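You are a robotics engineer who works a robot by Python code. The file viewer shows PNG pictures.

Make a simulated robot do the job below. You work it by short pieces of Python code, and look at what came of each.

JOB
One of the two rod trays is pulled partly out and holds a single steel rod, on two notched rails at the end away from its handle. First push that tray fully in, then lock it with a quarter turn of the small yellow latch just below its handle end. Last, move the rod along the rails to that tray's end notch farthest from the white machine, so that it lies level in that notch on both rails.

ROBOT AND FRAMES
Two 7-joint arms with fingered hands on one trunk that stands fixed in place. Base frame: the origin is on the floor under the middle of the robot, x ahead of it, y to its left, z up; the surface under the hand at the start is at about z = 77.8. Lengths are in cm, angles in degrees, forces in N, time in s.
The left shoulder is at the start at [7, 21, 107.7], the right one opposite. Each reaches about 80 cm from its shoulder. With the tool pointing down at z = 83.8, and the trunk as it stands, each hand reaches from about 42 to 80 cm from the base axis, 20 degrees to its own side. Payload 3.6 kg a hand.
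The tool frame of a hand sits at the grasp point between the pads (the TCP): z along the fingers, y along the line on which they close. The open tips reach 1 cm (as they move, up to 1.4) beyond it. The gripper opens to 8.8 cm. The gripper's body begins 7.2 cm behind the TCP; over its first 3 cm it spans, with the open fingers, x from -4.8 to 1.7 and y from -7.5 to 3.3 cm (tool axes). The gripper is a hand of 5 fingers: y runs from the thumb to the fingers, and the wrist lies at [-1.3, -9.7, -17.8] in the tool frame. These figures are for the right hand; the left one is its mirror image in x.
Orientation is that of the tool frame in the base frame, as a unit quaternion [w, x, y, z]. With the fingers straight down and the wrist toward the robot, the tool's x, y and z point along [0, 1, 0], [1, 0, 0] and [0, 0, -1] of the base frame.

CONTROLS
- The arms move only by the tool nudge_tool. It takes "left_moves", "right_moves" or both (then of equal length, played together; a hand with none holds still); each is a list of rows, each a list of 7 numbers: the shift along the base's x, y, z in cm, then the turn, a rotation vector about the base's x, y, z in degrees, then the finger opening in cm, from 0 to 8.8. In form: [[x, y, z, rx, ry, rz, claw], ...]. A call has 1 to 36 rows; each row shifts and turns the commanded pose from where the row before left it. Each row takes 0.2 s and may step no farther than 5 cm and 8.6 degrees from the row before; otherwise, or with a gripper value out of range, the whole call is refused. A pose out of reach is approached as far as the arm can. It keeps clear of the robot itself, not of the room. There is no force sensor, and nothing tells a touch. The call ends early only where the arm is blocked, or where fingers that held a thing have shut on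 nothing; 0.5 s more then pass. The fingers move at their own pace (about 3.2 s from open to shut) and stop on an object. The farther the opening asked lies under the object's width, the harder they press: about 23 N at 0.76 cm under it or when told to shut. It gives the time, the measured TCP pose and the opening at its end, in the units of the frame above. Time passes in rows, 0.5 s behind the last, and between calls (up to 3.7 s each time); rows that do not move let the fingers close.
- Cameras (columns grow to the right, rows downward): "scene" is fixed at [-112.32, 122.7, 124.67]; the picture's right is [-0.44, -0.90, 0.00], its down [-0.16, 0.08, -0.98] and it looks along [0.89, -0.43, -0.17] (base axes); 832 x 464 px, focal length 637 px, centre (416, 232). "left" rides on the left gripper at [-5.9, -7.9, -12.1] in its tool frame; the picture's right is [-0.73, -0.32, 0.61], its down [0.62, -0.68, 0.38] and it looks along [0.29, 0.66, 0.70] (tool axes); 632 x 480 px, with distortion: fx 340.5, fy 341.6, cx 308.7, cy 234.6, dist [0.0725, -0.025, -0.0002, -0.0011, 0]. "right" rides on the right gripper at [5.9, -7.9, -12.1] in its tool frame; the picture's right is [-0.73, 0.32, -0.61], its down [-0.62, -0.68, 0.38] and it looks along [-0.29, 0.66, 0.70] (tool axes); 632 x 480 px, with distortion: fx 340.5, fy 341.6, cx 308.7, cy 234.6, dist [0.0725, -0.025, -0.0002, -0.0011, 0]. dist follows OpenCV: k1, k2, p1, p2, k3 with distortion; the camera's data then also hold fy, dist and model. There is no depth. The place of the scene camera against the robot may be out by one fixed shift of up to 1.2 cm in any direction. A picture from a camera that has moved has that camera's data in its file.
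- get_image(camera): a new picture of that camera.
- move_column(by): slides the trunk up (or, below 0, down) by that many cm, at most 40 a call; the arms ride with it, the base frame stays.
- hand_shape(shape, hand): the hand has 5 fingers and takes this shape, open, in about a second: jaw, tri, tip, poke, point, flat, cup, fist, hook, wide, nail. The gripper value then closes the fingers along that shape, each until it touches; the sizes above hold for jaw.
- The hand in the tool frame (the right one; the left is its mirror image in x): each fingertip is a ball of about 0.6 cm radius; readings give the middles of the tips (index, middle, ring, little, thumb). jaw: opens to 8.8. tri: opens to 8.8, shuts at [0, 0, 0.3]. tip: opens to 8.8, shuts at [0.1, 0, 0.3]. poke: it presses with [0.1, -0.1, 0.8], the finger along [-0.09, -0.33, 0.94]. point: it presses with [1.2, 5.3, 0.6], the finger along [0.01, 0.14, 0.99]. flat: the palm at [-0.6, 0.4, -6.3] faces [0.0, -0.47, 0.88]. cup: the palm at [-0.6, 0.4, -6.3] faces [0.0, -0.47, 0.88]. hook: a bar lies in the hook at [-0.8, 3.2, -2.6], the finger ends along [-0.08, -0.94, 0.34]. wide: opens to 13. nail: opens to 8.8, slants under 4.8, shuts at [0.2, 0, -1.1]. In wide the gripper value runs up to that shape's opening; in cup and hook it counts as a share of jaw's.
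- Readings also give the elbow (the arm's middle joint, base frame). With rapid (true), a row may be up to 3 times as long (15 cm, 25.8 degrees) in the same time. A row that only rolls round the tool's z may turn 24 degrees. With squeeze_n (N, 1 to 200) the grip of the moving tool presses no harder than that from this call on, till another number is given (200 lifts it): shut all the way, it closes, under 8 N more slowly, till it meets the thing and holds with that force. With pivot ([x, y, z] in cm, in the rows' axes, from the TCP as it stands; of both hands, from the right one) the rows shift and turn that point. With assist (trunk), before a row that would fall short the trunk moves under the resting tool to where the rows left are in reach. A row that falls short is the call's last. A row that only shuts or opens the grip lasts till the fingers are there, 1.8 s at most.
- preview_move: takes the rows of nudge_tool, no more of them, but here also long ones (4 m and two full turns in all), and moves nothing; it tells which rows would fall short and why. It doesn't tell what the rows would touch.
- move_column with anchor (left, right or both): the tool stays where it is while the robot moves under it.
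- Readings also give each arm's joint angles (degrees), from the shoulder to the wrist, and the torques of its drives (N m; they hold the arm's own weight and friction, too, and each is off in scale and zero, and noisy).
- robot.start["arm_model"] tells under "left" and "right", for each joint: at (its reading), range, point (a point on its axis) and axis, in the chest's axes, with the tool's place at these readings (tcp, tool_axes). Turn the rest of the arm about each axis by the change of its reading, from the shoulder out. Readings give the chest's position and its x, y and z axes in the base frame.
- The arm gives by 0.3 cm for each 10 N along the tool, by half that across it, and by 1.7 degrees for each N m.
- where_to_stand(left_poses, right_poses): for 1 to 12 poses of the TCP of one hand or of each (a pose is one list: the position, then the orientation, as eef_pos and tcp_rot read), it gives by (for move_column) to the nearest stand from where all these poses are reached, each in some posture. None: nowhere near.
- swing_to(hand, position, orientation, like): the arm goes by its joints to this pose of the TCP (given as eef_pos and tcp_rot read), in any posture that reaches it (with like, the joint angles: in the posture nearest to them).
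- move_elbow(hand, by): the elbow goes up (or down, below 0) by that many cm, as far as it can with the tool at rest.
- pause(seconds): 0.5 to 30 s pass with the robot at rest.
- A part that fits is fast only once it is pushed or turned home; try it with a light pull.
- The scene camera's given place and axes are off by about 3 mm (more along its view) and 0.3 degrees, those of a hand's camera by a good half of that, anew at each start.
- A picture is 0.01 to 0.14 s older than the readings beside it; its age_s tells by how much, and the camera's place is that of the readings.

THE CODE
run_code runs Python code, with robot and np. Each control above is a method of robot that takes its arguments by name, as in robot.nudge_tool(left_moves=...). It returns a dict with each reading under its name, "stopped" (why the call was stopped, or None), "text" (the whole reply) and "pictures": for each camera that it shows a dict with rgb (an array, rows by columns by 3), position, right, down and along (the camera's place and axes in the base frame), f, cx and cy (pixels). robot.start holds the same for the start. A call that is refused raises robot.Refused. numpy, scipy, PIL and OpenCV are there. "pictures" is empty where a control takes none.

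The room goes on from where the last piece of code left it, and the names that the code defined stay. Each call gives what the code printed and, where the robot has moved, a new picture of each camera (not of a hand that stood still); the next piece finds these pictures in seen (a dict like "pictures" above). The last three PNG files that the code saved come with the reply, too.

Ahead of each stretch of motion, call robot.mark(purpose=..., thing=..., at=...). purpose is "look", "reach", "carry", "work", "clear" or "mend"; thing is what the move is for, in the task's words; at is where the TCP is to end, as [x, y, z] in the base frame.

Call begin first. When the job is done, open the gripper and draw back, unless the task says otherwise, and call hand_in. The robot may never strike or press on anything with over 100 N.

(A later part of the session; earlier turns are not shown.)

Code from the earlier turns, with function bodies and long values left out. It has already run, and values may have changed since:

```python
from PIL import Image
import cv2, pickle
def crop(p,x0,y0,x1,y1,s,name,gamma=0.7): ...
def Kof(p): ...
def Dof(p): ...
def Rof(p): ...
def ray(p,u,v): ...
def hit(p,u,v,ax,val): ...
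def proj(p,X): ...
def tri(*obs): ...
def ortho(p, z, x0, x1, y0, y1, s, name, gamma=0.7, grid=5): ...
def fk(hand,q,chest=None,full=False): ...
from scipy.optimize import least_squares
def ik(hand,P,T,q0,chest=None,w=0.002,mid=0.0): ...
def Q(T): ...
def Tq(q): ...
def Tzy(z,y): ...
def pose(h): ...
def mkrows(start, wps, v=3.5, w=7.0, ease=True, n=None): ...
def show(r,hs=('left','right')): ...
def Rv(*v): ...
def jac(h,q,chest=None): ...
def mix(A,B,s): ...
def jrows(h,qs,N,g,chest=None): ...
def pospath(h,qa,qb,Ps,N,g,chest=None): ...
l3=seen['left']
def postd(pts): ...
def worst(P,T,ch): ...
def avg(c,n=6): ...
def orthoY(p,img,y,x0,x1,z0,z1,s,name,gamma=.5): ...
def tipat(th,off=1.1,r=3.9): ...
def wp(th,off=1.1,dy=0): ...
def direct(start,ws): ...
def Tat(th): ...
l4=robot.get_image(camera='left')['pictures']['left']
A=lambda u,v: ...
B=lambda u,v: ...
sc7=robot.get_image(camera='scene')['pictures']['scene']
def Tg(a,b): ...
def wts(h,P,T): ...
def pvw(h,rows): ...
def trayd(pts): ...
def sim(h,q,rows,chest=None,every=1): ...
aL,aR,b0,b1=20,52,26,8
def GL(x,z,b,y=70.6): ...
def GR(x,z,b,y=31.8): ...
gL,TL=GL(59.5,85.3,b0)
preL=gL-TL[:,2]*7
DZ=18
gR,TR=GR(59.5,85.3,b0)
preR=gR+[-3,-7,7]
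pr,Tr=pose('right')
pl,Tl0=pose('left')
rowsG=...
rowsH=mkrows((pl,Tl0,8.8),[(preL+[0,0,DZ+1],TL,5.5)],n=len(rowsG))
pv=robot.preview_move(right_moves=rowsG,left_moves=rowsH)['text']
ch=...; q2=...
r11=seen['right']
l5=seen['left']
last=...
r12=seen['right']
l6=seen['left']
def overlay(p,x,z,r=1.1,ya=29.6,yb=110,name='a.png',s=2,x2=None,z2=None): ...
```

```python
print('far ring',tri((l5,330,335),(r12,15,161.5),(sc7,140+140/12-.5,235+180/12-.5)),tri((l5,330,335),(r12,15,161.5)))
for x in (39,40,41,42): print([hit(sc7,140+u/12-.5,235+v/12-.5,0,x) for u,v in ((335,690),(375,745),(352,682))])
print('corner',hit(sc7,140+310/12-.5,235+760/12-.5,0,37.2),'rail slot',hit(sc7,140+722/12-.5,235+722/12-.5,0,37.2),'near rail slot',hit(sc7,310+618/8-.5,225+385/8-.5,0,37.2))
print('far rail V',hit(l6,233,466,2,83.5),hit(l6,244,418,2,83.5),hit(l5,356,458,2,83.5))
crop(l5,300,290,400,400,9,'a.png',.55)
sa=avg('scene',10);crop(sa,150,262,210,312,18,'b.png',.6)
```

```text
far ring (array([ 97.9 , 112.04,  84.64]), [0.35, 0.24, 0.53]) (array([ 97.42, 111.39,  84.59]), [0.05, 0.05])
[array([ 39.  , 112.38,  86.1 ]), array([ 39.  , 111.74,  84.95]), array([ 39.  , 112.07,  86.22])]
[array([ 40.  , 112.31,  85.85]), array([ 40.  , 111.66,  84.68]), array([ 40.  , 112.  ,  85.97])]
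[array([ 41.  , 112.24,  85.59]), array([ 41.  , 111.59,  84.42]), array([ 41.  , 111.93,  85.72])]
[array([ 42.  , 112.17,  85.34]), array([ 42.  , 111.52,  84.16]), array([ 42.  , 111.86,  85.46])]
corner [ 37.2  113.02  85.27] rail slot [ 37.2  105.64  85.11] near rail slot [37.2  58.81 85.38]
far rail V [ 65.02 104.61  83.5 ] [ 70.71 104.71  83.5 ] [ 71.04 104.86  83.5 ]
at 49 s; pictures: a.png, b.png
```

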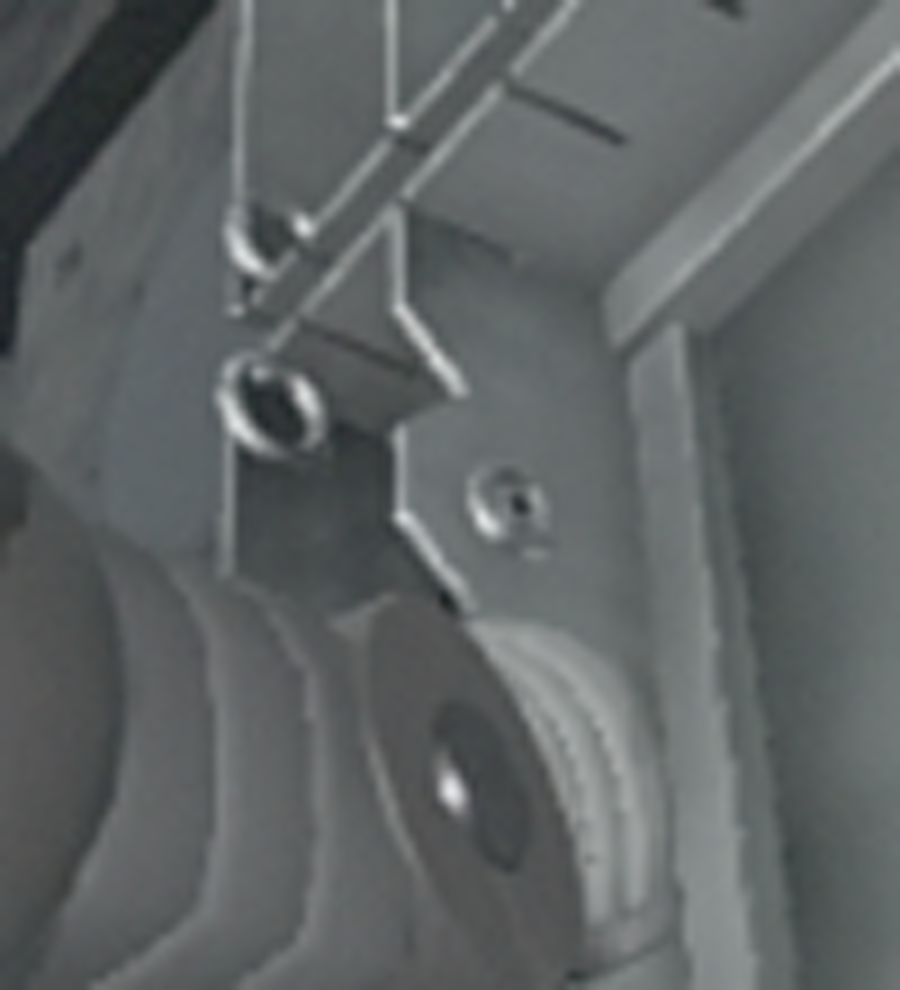

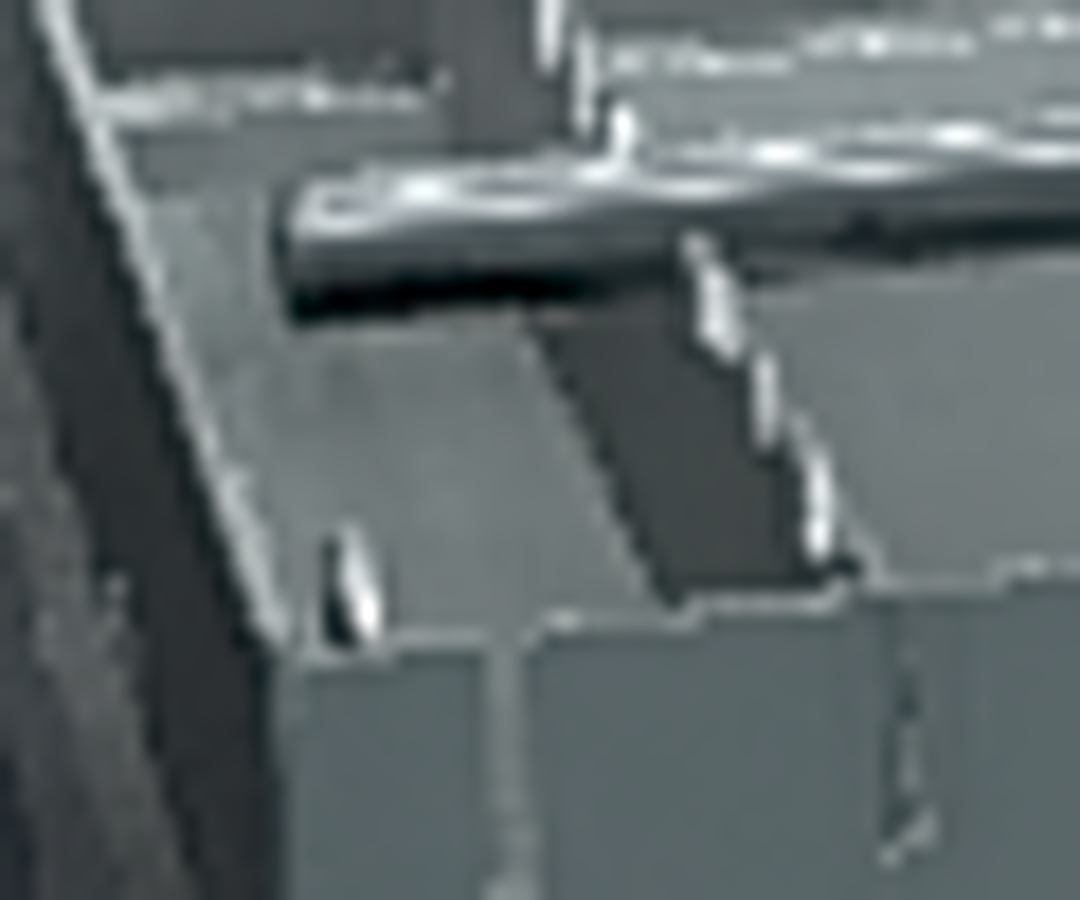

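```python
pr,Tr=pose('right');pl,Tl0=pose('left');ch=last['chest position'][2]
gL,TL=GL(59.55,84.9,b0,70.6);gR,TR=GR(59.7,84.95,b0,32)
rL=mkrows((pl,Tl0,5.5),[(gL-TL[:,2]*3,TL,5.0),(gL,TL,4.5)],n=8)
rR=mkrows((pr,Tr,6.5),[(gR+[-1,-2.3,2.5],TR,4.8),(gR,TR,4.5)],n=8)
sim('right',last['right_joint angles'],rR,ch,7);sim('left',last['left_joint angles'],rL,ch,7)
print('cam L',gL+TL@[-5.9,-7.9,-12.1])
pv=robot.preview_move(right_moves=rR,left_moves=rL)['text'];print(pv)
if pv.startswith('every'):
    robot.mark(purpose='reach',thing='steel rod',at=[float(a) for a in gL])
    last=robot.nudge_tool(right_moves=rR,left_moves=rL);show(last);print(gL,gR)
```

```text
r 1 [56.5 25.1 92. ] [ 82.  -1. -93.  82.  11. -46. 125.] err 0.00 elb [ 37.3 -17.5 100.7] post 17.8 tray 12.0
r 8 [59.6 31.9 85.1] [ 74. -20. -95.  48.   3. -31. 128.] err 0.00 elb [33.7 -8.  96.9] post 17.8 tray 5.0
l 1 [56.9 68.3 91.4] [ 91.  82. -96.  63.  98. -19. -25.] err 0.00 elb [ 14.2  51.  104.7] post 59.8 tray 15.1
l 8 [59.8 70.6 84.4] [ 70.  68. -78.  38. 132. -19. -65.] err 0.00 elb [ 20.5  48.4 100.5] post 59.8 tray 8.1
cam L [48.76 61.26 89.  ]
every row is in reach
left fingertips at the last pose, as now bent (base frame): [[63.2, 70.5, 85.0], [63.0, 71.8, 85.5], [62.8, 73.0, 86.2], [62.1, 73.9, 87.5], [57.0, 71.0, 82.2]]
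right fingertips at the last pose, as now bent (base frame): [[64.2, 32.8, 86.7], [64.8, 31.9, 85.8], [65.1, 30.7, 85.1], [64.9, 28.5, 85.0], [55.2, 32.3, 82.8]]
t 53.6 stopped None chest [0.19, 0.34, 104.83]
  left eef_pos [59.76, 71.01, 84.02]
  left tcp_rot [0.034, 0.651, 0.707, 0.275]
  left width 4.5
  left joint angles [70.3, 68.4, -79.0, 38.3, 131.3, -18.9, -63.9]
  left joint torques [6.75, 6.97, 2.93, 0.27, 0.12, 0.5, 0.05]
  left elbow [20.4, 48.37, 100.74]
  right eef_pos [59.78, 32.24, 84.7]
  right tcp_rot [-0.159, 0.578, 0.69, 0.407]
  right width 4.46
  right joint angles [71.6, -19.6, -91.1, 48.1, 0.4, -31.1, 125.0]
  right joint torques [14.19, -1.43, 4.48, 1.22, -0.59, 0.12, -0.01]
  right elbow [33.41, -7.84, 96.18]
[59.96 70.94 84.06] [59.78 32.22 84.76]
at 54 s; pictures: scene, right, left
```

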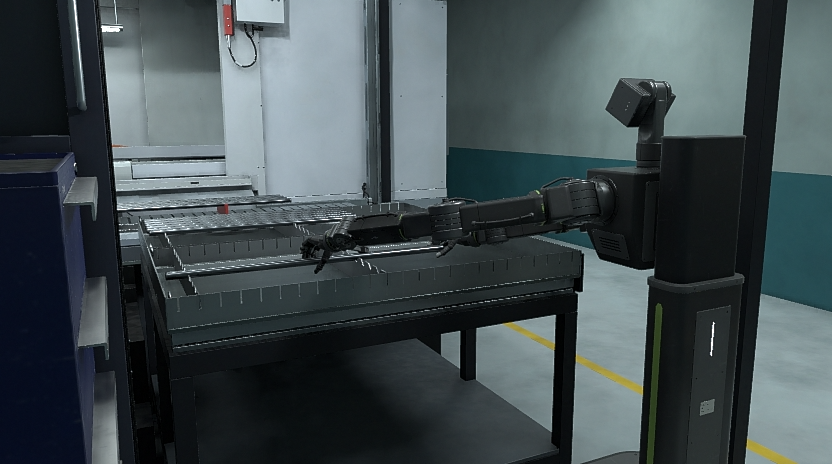

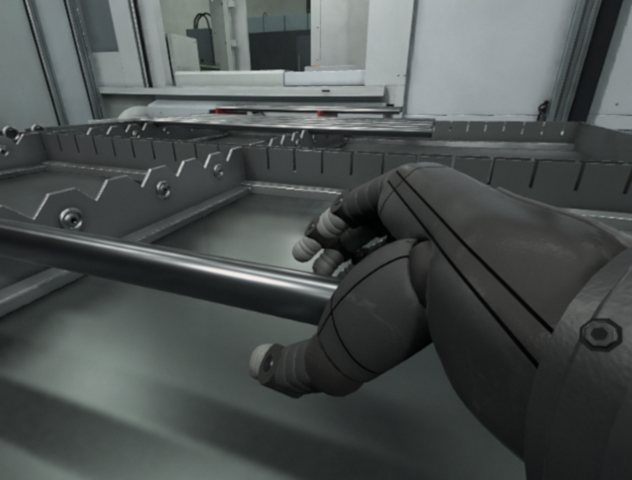

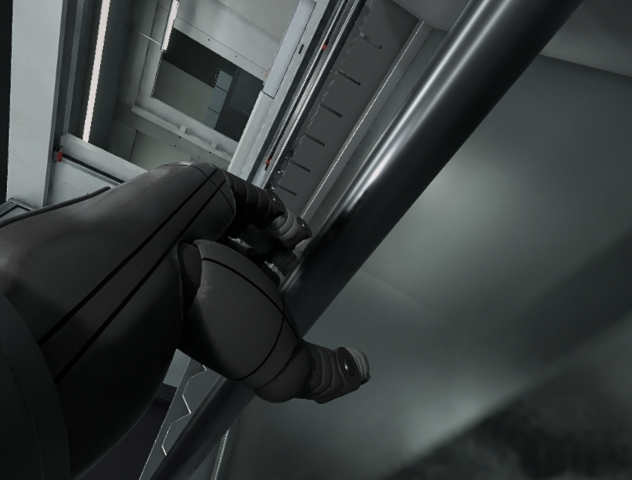

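```python
r13=seen['right'];l7=seen['left']
robot.mark(purpose='reach',thing='grip the steel rod',at=[float(a) for a in gL])
last=robot.nudge_tool(left_moves=[[0.15,0,0,0,0,0,3.5],[0,0,0,0,0,0,0],[0,0,0,0,0,0,0]],right_moves=[[0,0,0,0,0,0,3.5],[0,0,0,0,0,0,0],[0,0,0,0,0,0,0]]);show(last)
print(last['left_fingertips']);print(last['right_fingertips'])
l8=robot.get_image(camera='left')['pictures']['left'];r14=robot.get_image(camera='right')['pictures']['right']
overlay(l8,59.55,84.9,1.0,name='a.png');overlay(r14,59.75,84.95,1.0,name='b.png')
```

```text
t 56.2 stopped None chest [0.42, 0.35, 104.77]
  left eef_pos [60.17, 70.88, 83.98]
  left tcp_rot [0.03, 0.654, 0.703, 0.278]
  left width 0.6
  left joint angles [70.2, 68.0, -78.7, 38.1, 131.1, -18.7, -64.6]
  left joint torques [6.79, 10.81, 3.19, -2.17, 0.27, 0.72, 0.34]
  left elbow [20.31, 48.51, 100.69]
  right eef_pos [59.73, 32.38, 84.41]
  right tcp_rot [-0.158, 0.578, 0.689, 0.407]
  right width 0.94
  right joint angles [71.3, -19.8, -91.0, 48.0, 0.0, -31.2, 125.3]
  right joint torques [18.79, -1.46, 7.19, 0.7, -1.54, 0.06, 0.21]
  right elbow [33.36, -7.77, 95.89]
[[-0.34, 0.51, 0.31], [0.9, 0.78, 0.2], [2.3, 1.38, -0.04], [3.67, 0.94, -1.02], [-0.05, -0.98, 0.22]]
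[[0.27, 1.32, 0.23], [-0.95, 0.56, 0.14], [-2.35, 0.51, -0.03], [-3.59, 0.58, -1.03], [-0.07, -1.11, 0.22]]
at 56 s; pictures: scene, right, left, a.png, b.png
```

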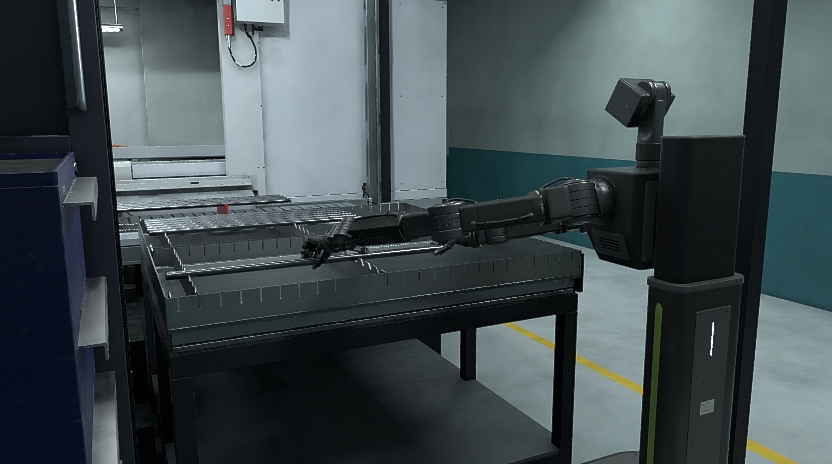

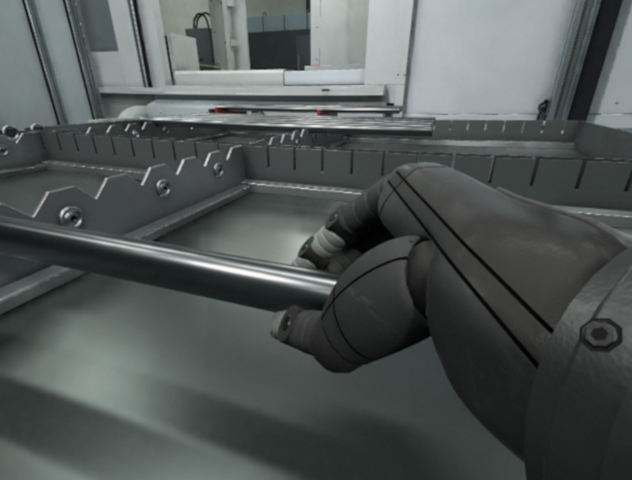

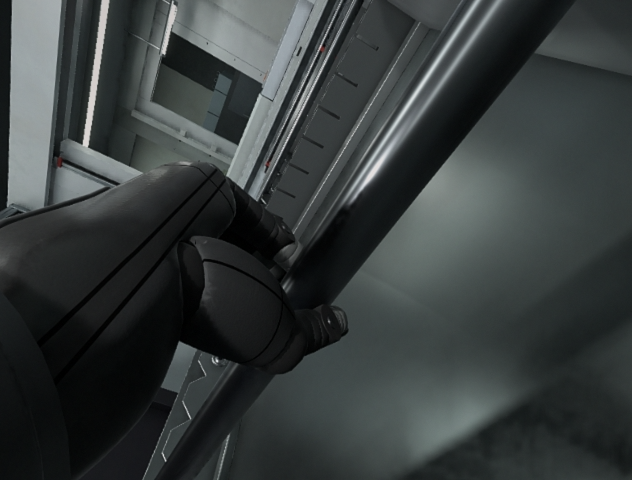

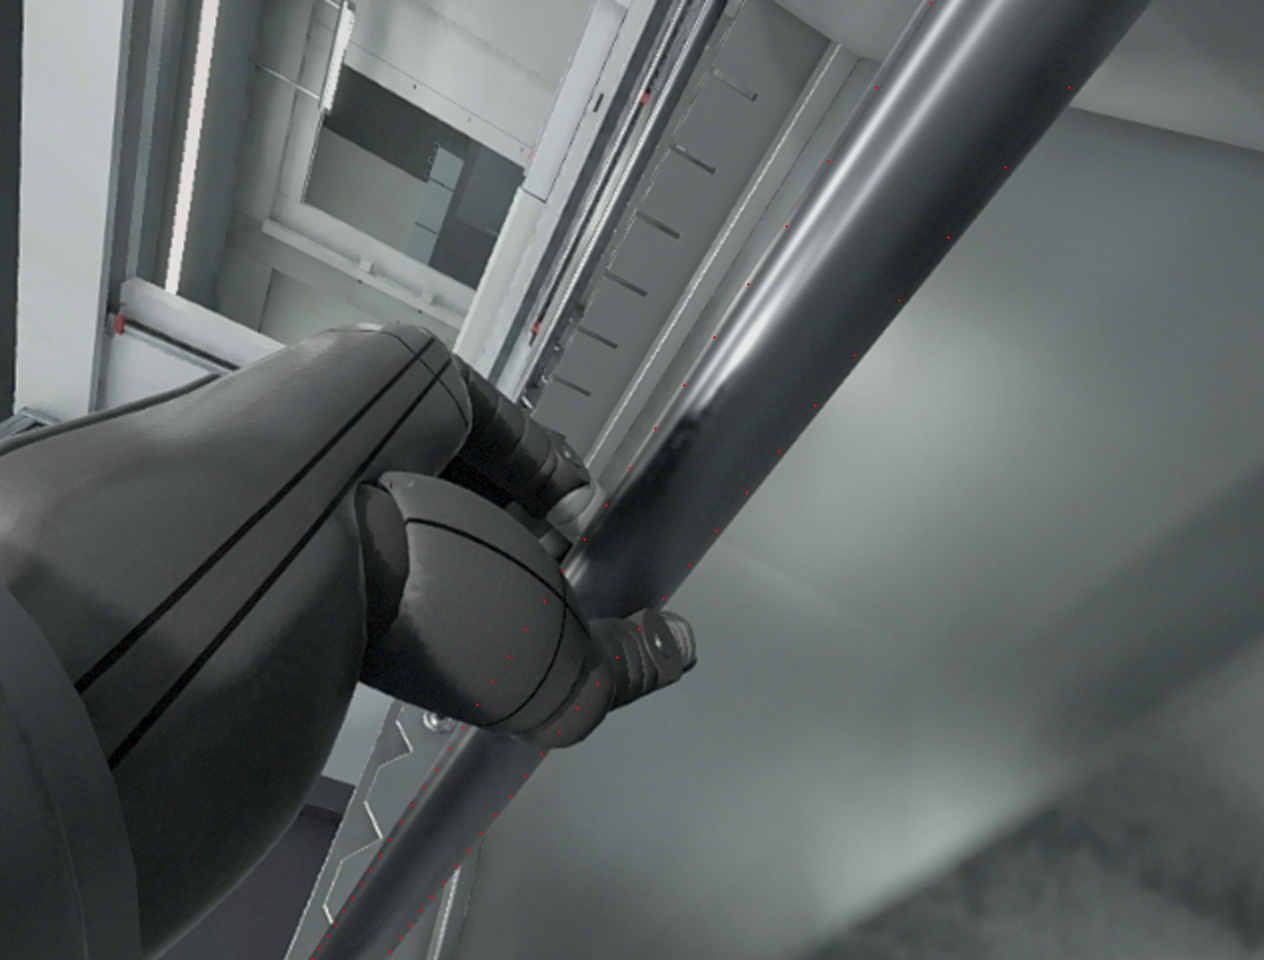

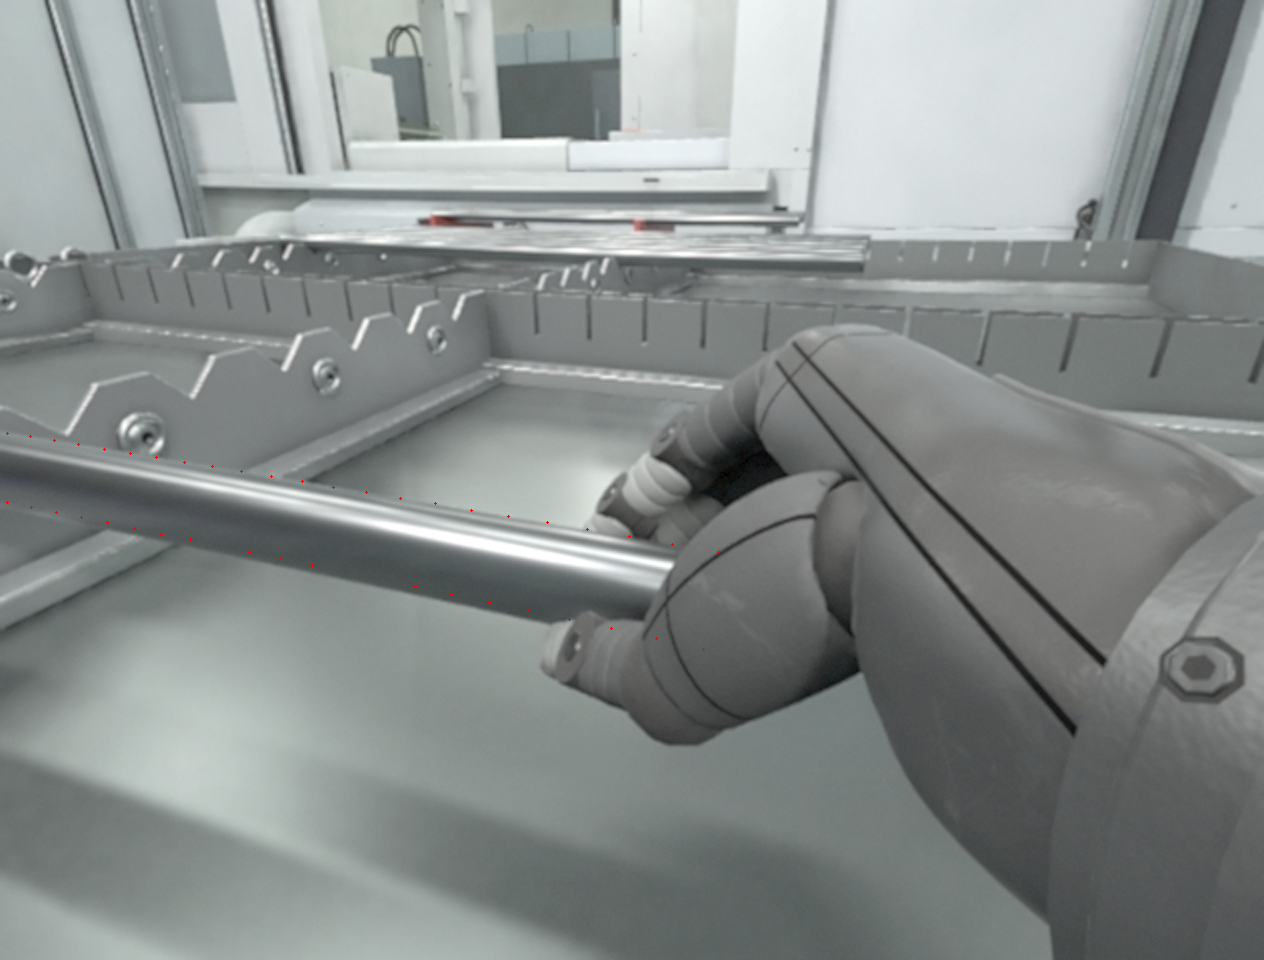

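```python
robot.mark(purpose='carry',thing='steel rod to the end notch farthest from the white machine',at=[42.8,70.9,84.0])
pf=np.array([.08,.16,.2,.2,.18,.12,.06])
last=robot.nudge_tool(left_moves=[[0,0,float(3.6*a),0,0,0,0] for a in pf],right_moves=[[0,0,float(2.8*a),0,0,0,0] for a in pf]);show(last)
print(last['left_fingertips']);print(last['right_fingertips'])
l9=robot.get_image(camera='left')['pictures']['left'];r15=robot.get_image(camera='right')['pictures']['right'];sc9=robot.get_image(camera='scene')['pictures']['scene']
overlay(l9,59.55,87.8,1.0,name='a.png');overlay(r15,59.75,87.85,1.0,name='b.png');crop(sc9,140,200,480,320,4,'c.png',.6)
```

```text
t 59.0 stopped None chest [0.69, 0.73, 104.85]
  left eef_pos [60.02, 70.9, 87.67]
  left tcp_rot [0.035, 0.652, 0.705, 0.276]
  left width 0.55
  left joint angles [78.8, 71.9, -85.1, 44.4, 120.0, -20.0, -51.3]
  left joint torques [14.45, 5.91, 10.5, -0.8, 1.19, 2.9, 0.17]
  left elbow [19.22, 49.12, 102.87]
  right eef_pos [60.02, 32.47, 87.47]
  right tcp_rot [-0.159, 0.578, 0.69, 0.406]
  right width 0.01
  right joint angles [74.9, -18.2, -89.6, 52.1, 5.6, -33.7, 121.3]
  right joint torques [14.11, -1.43, 4.81, 0.75, -0.6, 0.28, -0.01]
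  right elbow [34.23, -8.57, 97.4]
[[-0.39, 0.27, 0.18], [0.92, 0.72, 0.29], [2.25, 1.21, -0.14], [3.65, 0.88, -1.12], [-0.2, -1.2, 0.24]]
[[0.47, 0.68, 0.34], [-0.98, 0.11, 0.21], [-2.29, 0.03, 0.08], [-3.62, 0.19, -1.1], [-0.01, 0.13, -0.17]]
at 59 s; pictures: scene, right, left, a.png, b.png, c.png
```

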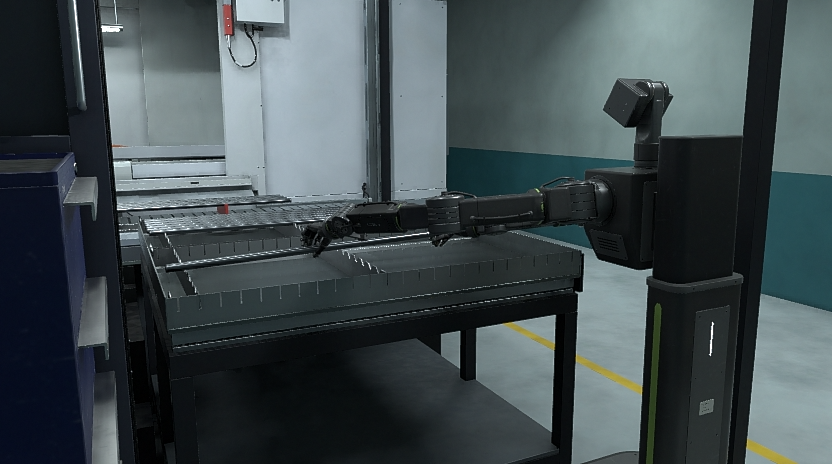

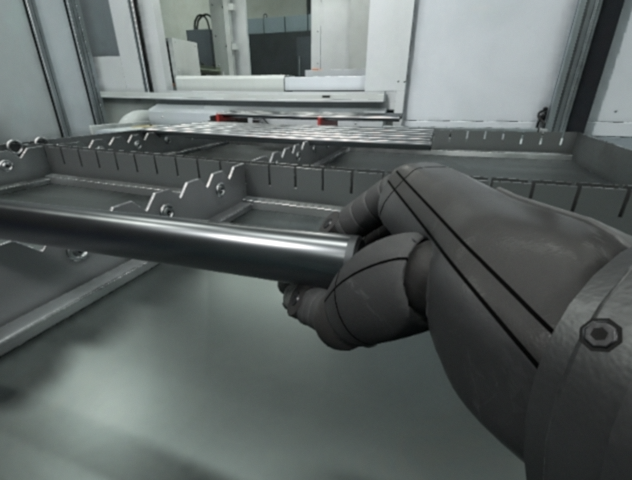

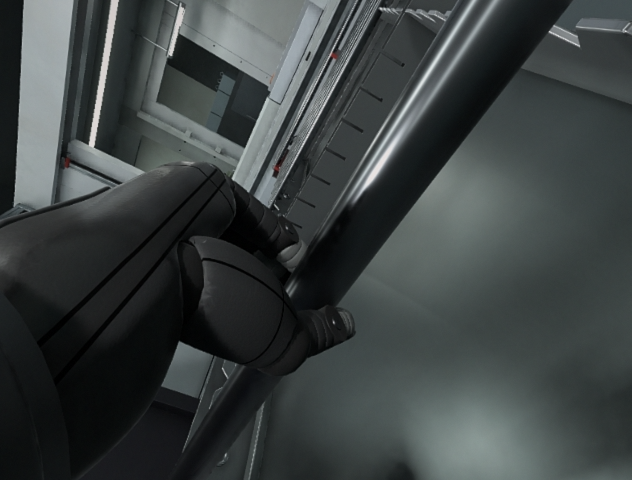

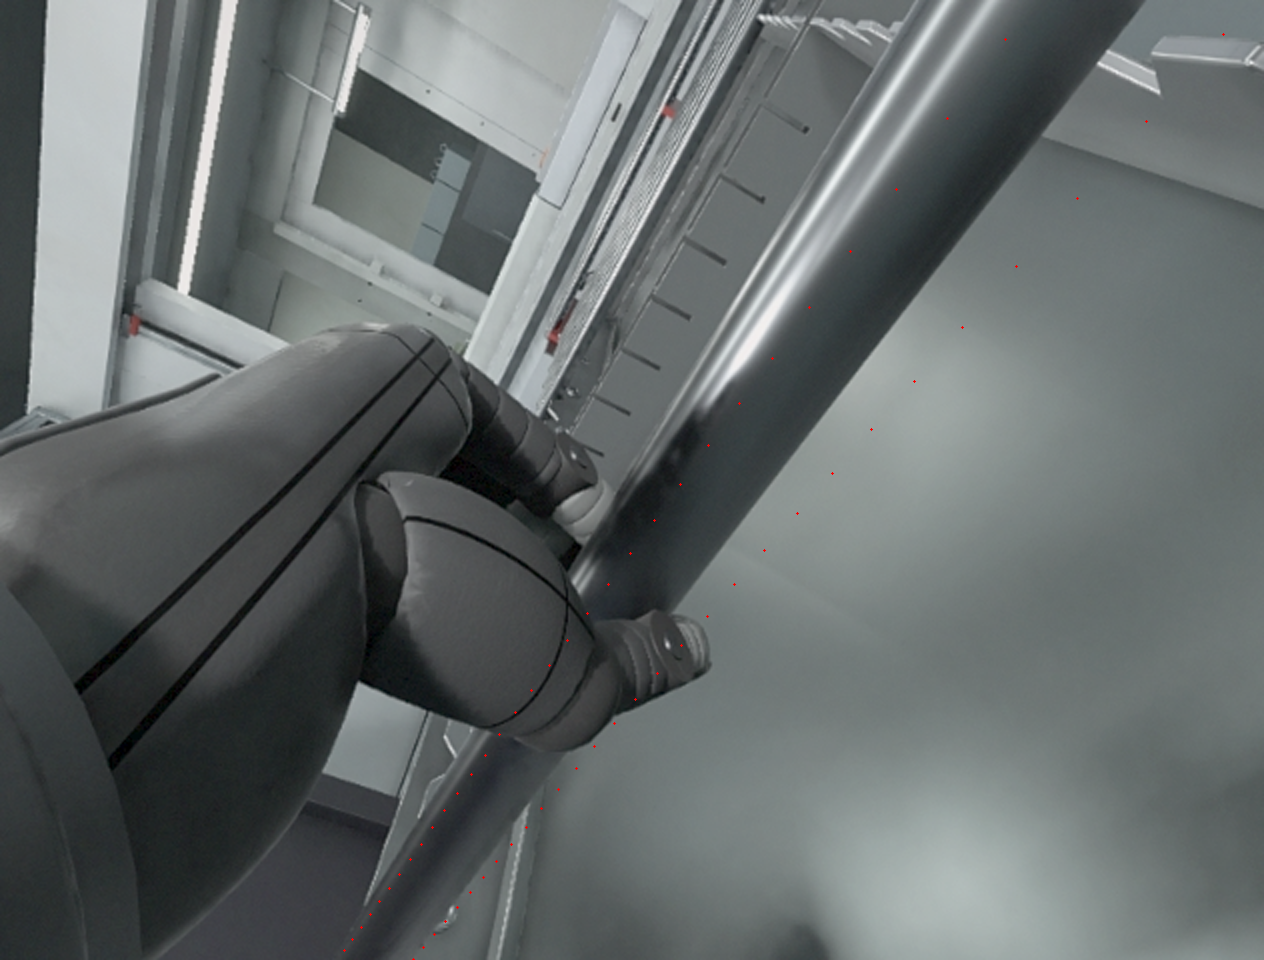

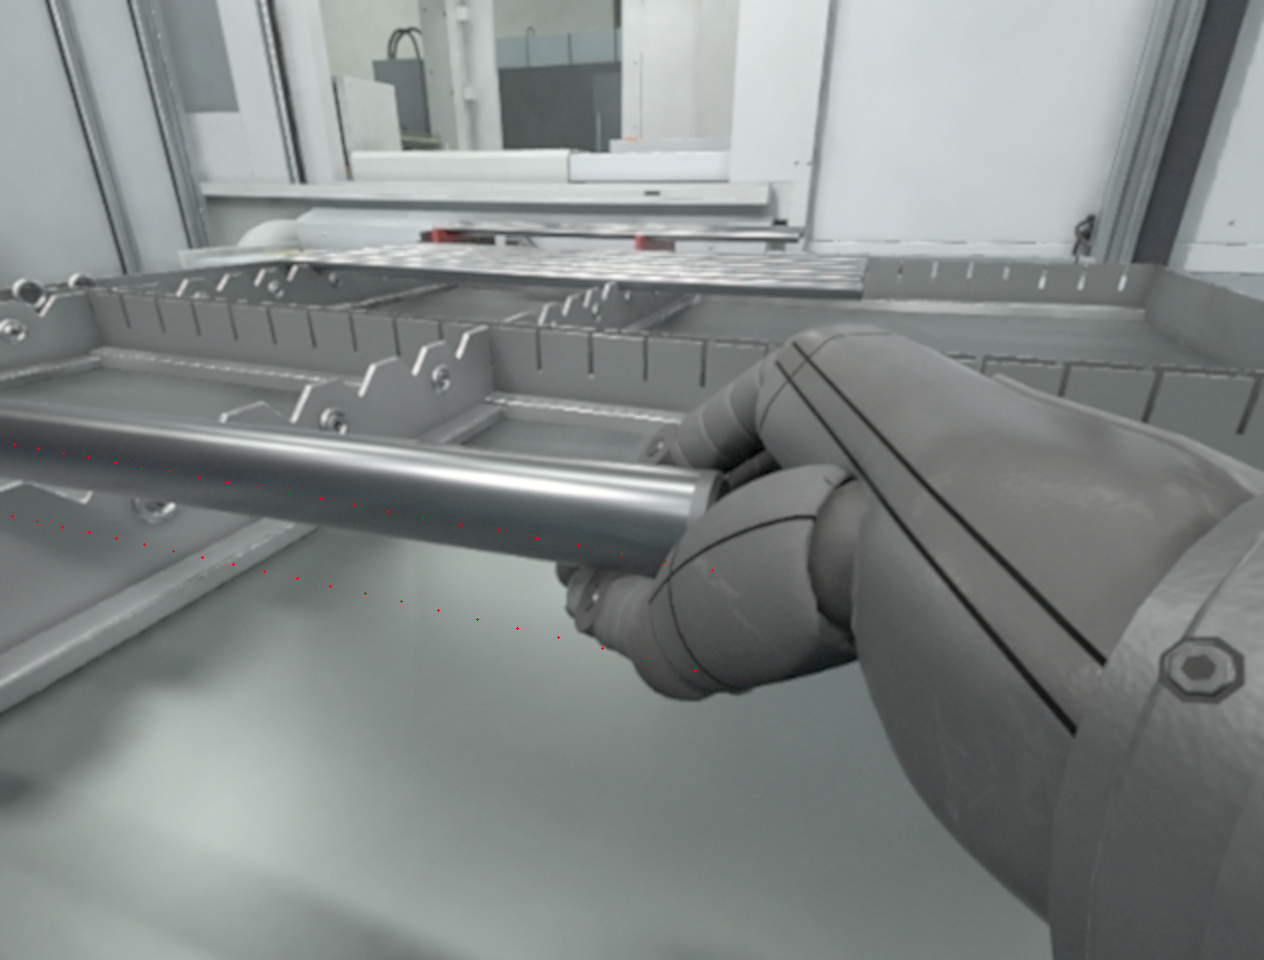

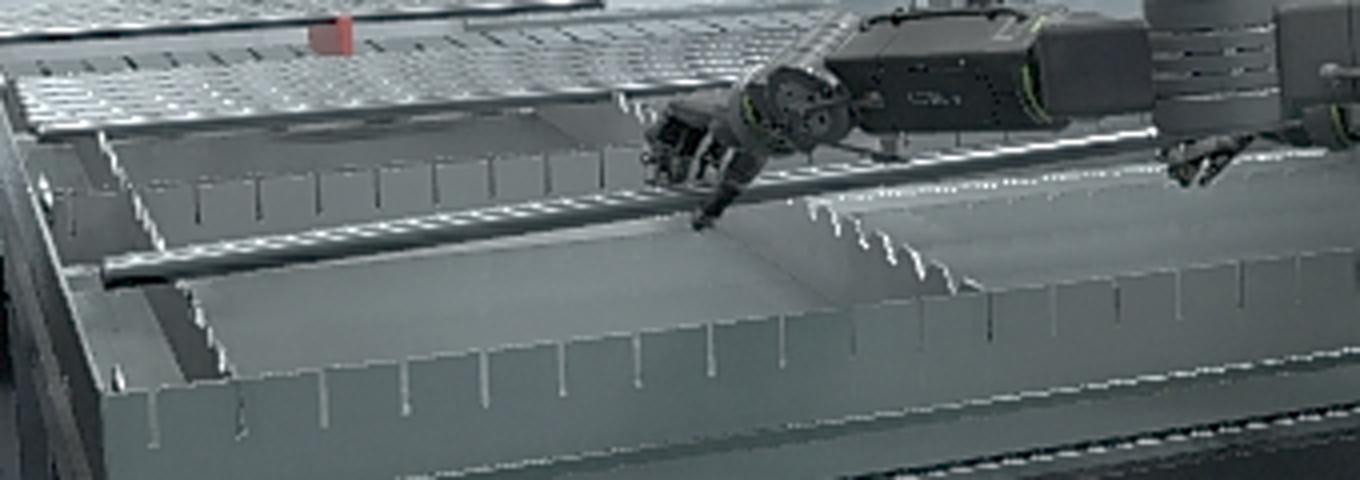

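```python
def fitrod(obs,x0=(59.6,88,0,0)):
    R=[(ray(p,u,v),w) for p,u,v,w in obs]
    def f(a):
        c=np.array([a[0],70,a[1]]);d=np.array([a[2],1,a[3]]);o_=[]
        for (o,e),w in R:
            n=np.cross(e,d);n/=np.linalg.norm(n);o_.append((o-c)@n-w)
        return o_
    r=least_squares(f,x0);a=r.x
    print('res',np.round(r.fun,2));print({y:(round(a[0]+a[2]*(y-70),2),round(a[1]+a[3]*(y-70),2)) for y in (30,58,70,105,110)});return a
H=lambda p,u,v,w:(p,u/2-.25,v/2-.25,w)
o8=[H(l8,935,0,1),H(l8,750,285,1),H(l8,605,505,1),H(l8,312,958,1),H(l8,1148,0,-1),H(l8,858,358,-1),H(l8,720,532,-1),H(l8,385,958,-1),H(r14,0,432,1),H(r14,548,524,1),H(r14,0,503,-1),H(r14,520,618,-1)]
fitrod(o8)
o9=[H(l9,917,0,1),H(l9,740,292,1),H(l9,612,497,1),H(l9,341,958,1),H(l9,1143,0,-1),H(l9,1042,140,-1),H(l9,700,573,-1),H(r15,0,399,1),H(r15,640,462,1),H(r15,0,468,-1),H(r15,540,560,-1)]
fitrod(o9)
print(hit(sc9,140+105/4,200+272/4,0,59.6),hit(sc9,140+1150/4,200+138/4,0,59.6))
crop(sc9,150,250,210,300,18,'b.png',.6)
```

```text
res [-0.02 -0.01  0.02  0.03 -0.09 -0.06 -0.06  0.02  0.12  0.08  0.07 -0.1 ]
{30: (np.float64(59.76), np.float64(84.82)), 58: (np.float64(59.6), np.float64(84.87)), 70: (np.float64(59.53), np.float64(84.9)), 105: (np.float64(59.32), np.float64(84.96)), 110: (np.float64(59.29), np.float64(84.97))}
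res [ 0.    0.01  0.09 -0.04 -0.06 -0.11  0.01 -0.02 -0.03  0.22 -0.07]
{30: (np.float64(58.85), np.float64(90.44)), 58: (np.float64(58.8), np.float64(89.31)), 70: (np.float64(58.78), np.float64(88.82)), 105: (np.float64(58.71), np.float64(87.4)), 110: (np.float64(58.7), np.float64(87.2))}
[ 59.6  110.85  87.21] [59.6  35.54 90.08]
at 59 s; pictures: b.png
```

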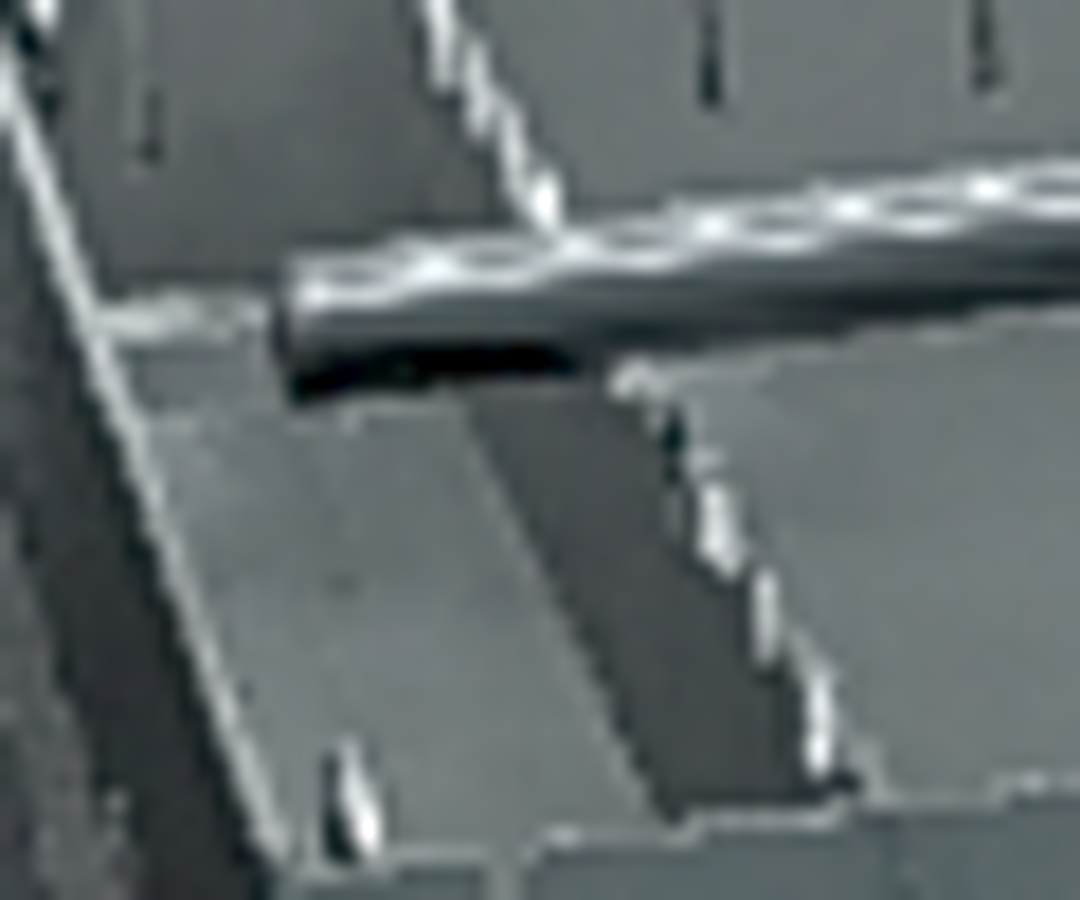

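```python
pr,Tr=pose('right');pl,Tl0=pose('left');ch=last['chest position'][2]
def about(P,T,c,ang,d): R=Rv(0,ang,0);c=np.array(c,float);return c+R@(P-c)+d,R@T,0
cL=[59.1,70.9,88.7];cR=[59.1,32,90.0]
N=14;sp=np.ones(N);sp[[0,-1]]=.3;sp[[1,-2]]=.6;sp[[2,-3]]=.85;u=np.cumsum(sp)/sp.sum()
wL=[about(pl,Tl0,cL,18*t,np.array([-16.3*t,0,0])) for t in u]
wR=[about(pr,Tr,cR,32*t,np.array([-16.3*t,0,-1.2*min(1,t*2.5)])) for t in u]
rL=direct((pl,Tl0,0),wL);rR=direct((pr,Tr,0),wR)
dn=[[0,0,-4,0,0,0,0]]
sim('right',last['right_joint angles'],rR+dn,ch,3);sim('left',last['left_joint angles'],rL+dn,ch,7)
pv=robot.preview_move(right_moves=rR+dn,left_moves=rL+dn)['text'];print(pv)
if pv.startswith('every'):
    last=robot.nudge_tool(right_moves=rR,left_moves=rL);show(last);print(last['left_fingertips']);print(last['right_fingertips'])
    l10=robot.get_image(camera='left')['pictures']['left'];r16=robot.get_image(camera='right')['pictures']['right'];sc10=robot.get_image(camera='scene')['pictures']['scene']
    overlay(l10,42.7,88.7,1.0,name='a.png');overlay(r16,42.8,88.7,1.0,name='b.png');crop(sc10,140,200,500,330,4,'c.png',.6)
```

```text
r 1 [59.1 31.9 88. ] [ 75. -18. -90.  54.   7. -35. 121.] err 0.00 elb [34.3 -8.9 97.5] post 17.8 tray 7.9
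r 4 [55.3 31.9 87.3] [ 75. -15. -89.  64.  14. -42. 120.] err 0.00 elb [ 34.8 -10.3  97.3] post 17.8 tray 8.2
r 7 [50.6 31.9 86.7] [ 74. -13. -88.  73.  21. -51. 121.] err 0.00 elb [ 35.1 -11.1  97. ] post 17.8 tray 8.8
r 10 [46.  31.9 86.7] [ 73. -13. -87.  81.  27. -58. 122.] err 0.00 elb [ 35.1 -11.5  96.7] post 17.8 tray 9.8
r 13 [42.2 31.9 86.8] [ 72. -13. -85.  86.  31. -63. 125.] err 0.00 elb [ 34.9 -11.4  96.2] post 17.8 tray 10.5
r 15 [41.7 31.9 82.8] [ 68. -13. -88.  84.  28. -60. 126.] err 0.00 elb [ 34.2 -11.5  94.1] post 17.8 tray 6.6
l 1 [59.2 70.3 88.4] [ 79.  73. -86.  46. 119. -20. -50.] err 0.00 elb [ 18.6  49.5 102.9] post 59.8 tray 12.3
l 8 [49.9 70.3 88.3] [ 85.  90. -91.  67.  97. -29. -30.] err 0.00 elb [ 10.1  51.7 104.6] post 59.8 tray 14.0
l 15 [43.  70.3 84.2] [ 83.  98. -94.  76.  95. -31. -29.] err 0.00 elb [  5.5  51.8 104.8] post 59.8 tray 11.3
every row is in reach
left fingertips at the last pose, as now bent (base frame): [[43.8, 70.6, 83.1], [44.1, 71.8, 83.5], [44.5, 73.0, 84.4], [44.0, 73.9, 85.7], [42.3, 70.8, 82.9]]
right fingertips at the last pose, as now bent (base frame): [[42.8, 32.8, 82.3], [42.0, 31.7, 81.4], [41.8, 30.8, 80.5], [41.9, 29.0, 80.3], [42.3, 32.1, 82.3]]
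t 63.0 stopped None chest [0.4, 0.63, 104.72]
  left eef_pos [43.35, 70.92, 87.41]
  left tcp_rot [-0.078, 0.688, 0.703, 0.166]
  left width 0.54
  left joint angles [86.4, 98.7, -88.9, 76.8, 91.5, -39.4, -27.8]
  left joint torques [8.41, 2.31, 13.38, -0.53, 0.07, 2.7, 0.16]
  left elbow [5.56, 51.88, 104.58]
  right eef_pos [42.11, 32.34, 86.23]
  right tcp_rot [-0.341, 0.67, 0.618, 0.23]
  right width 0.01
  right joint angles [73.0, -12.7, -85.5, 86.7, 32.5, -63.8, 125.8]
  right joint torques [12.65, -0.78, 6.53, 1.72, -0.58, 0.27, 0.0]
  right elbow [35.01, -11.58, 96.36]
[[-0.45, 0.36, 0.33], [0.79, 0.73, 0.25], [2.29, 1.31, -0.07], [3.65, 0.88, -1.12], [-0.23, -1.11, 0.19]]
[[0.51, 0.64, 0.45], [-0.97, -0.03, 0.26], [-2.29, -0.24, 0.0], [-3.55, -0.07, -0.93], [-0.01, 0.17, -0.02]]
at 63 s; pictures: scene, right, left, a.png, b.png, c.png
```

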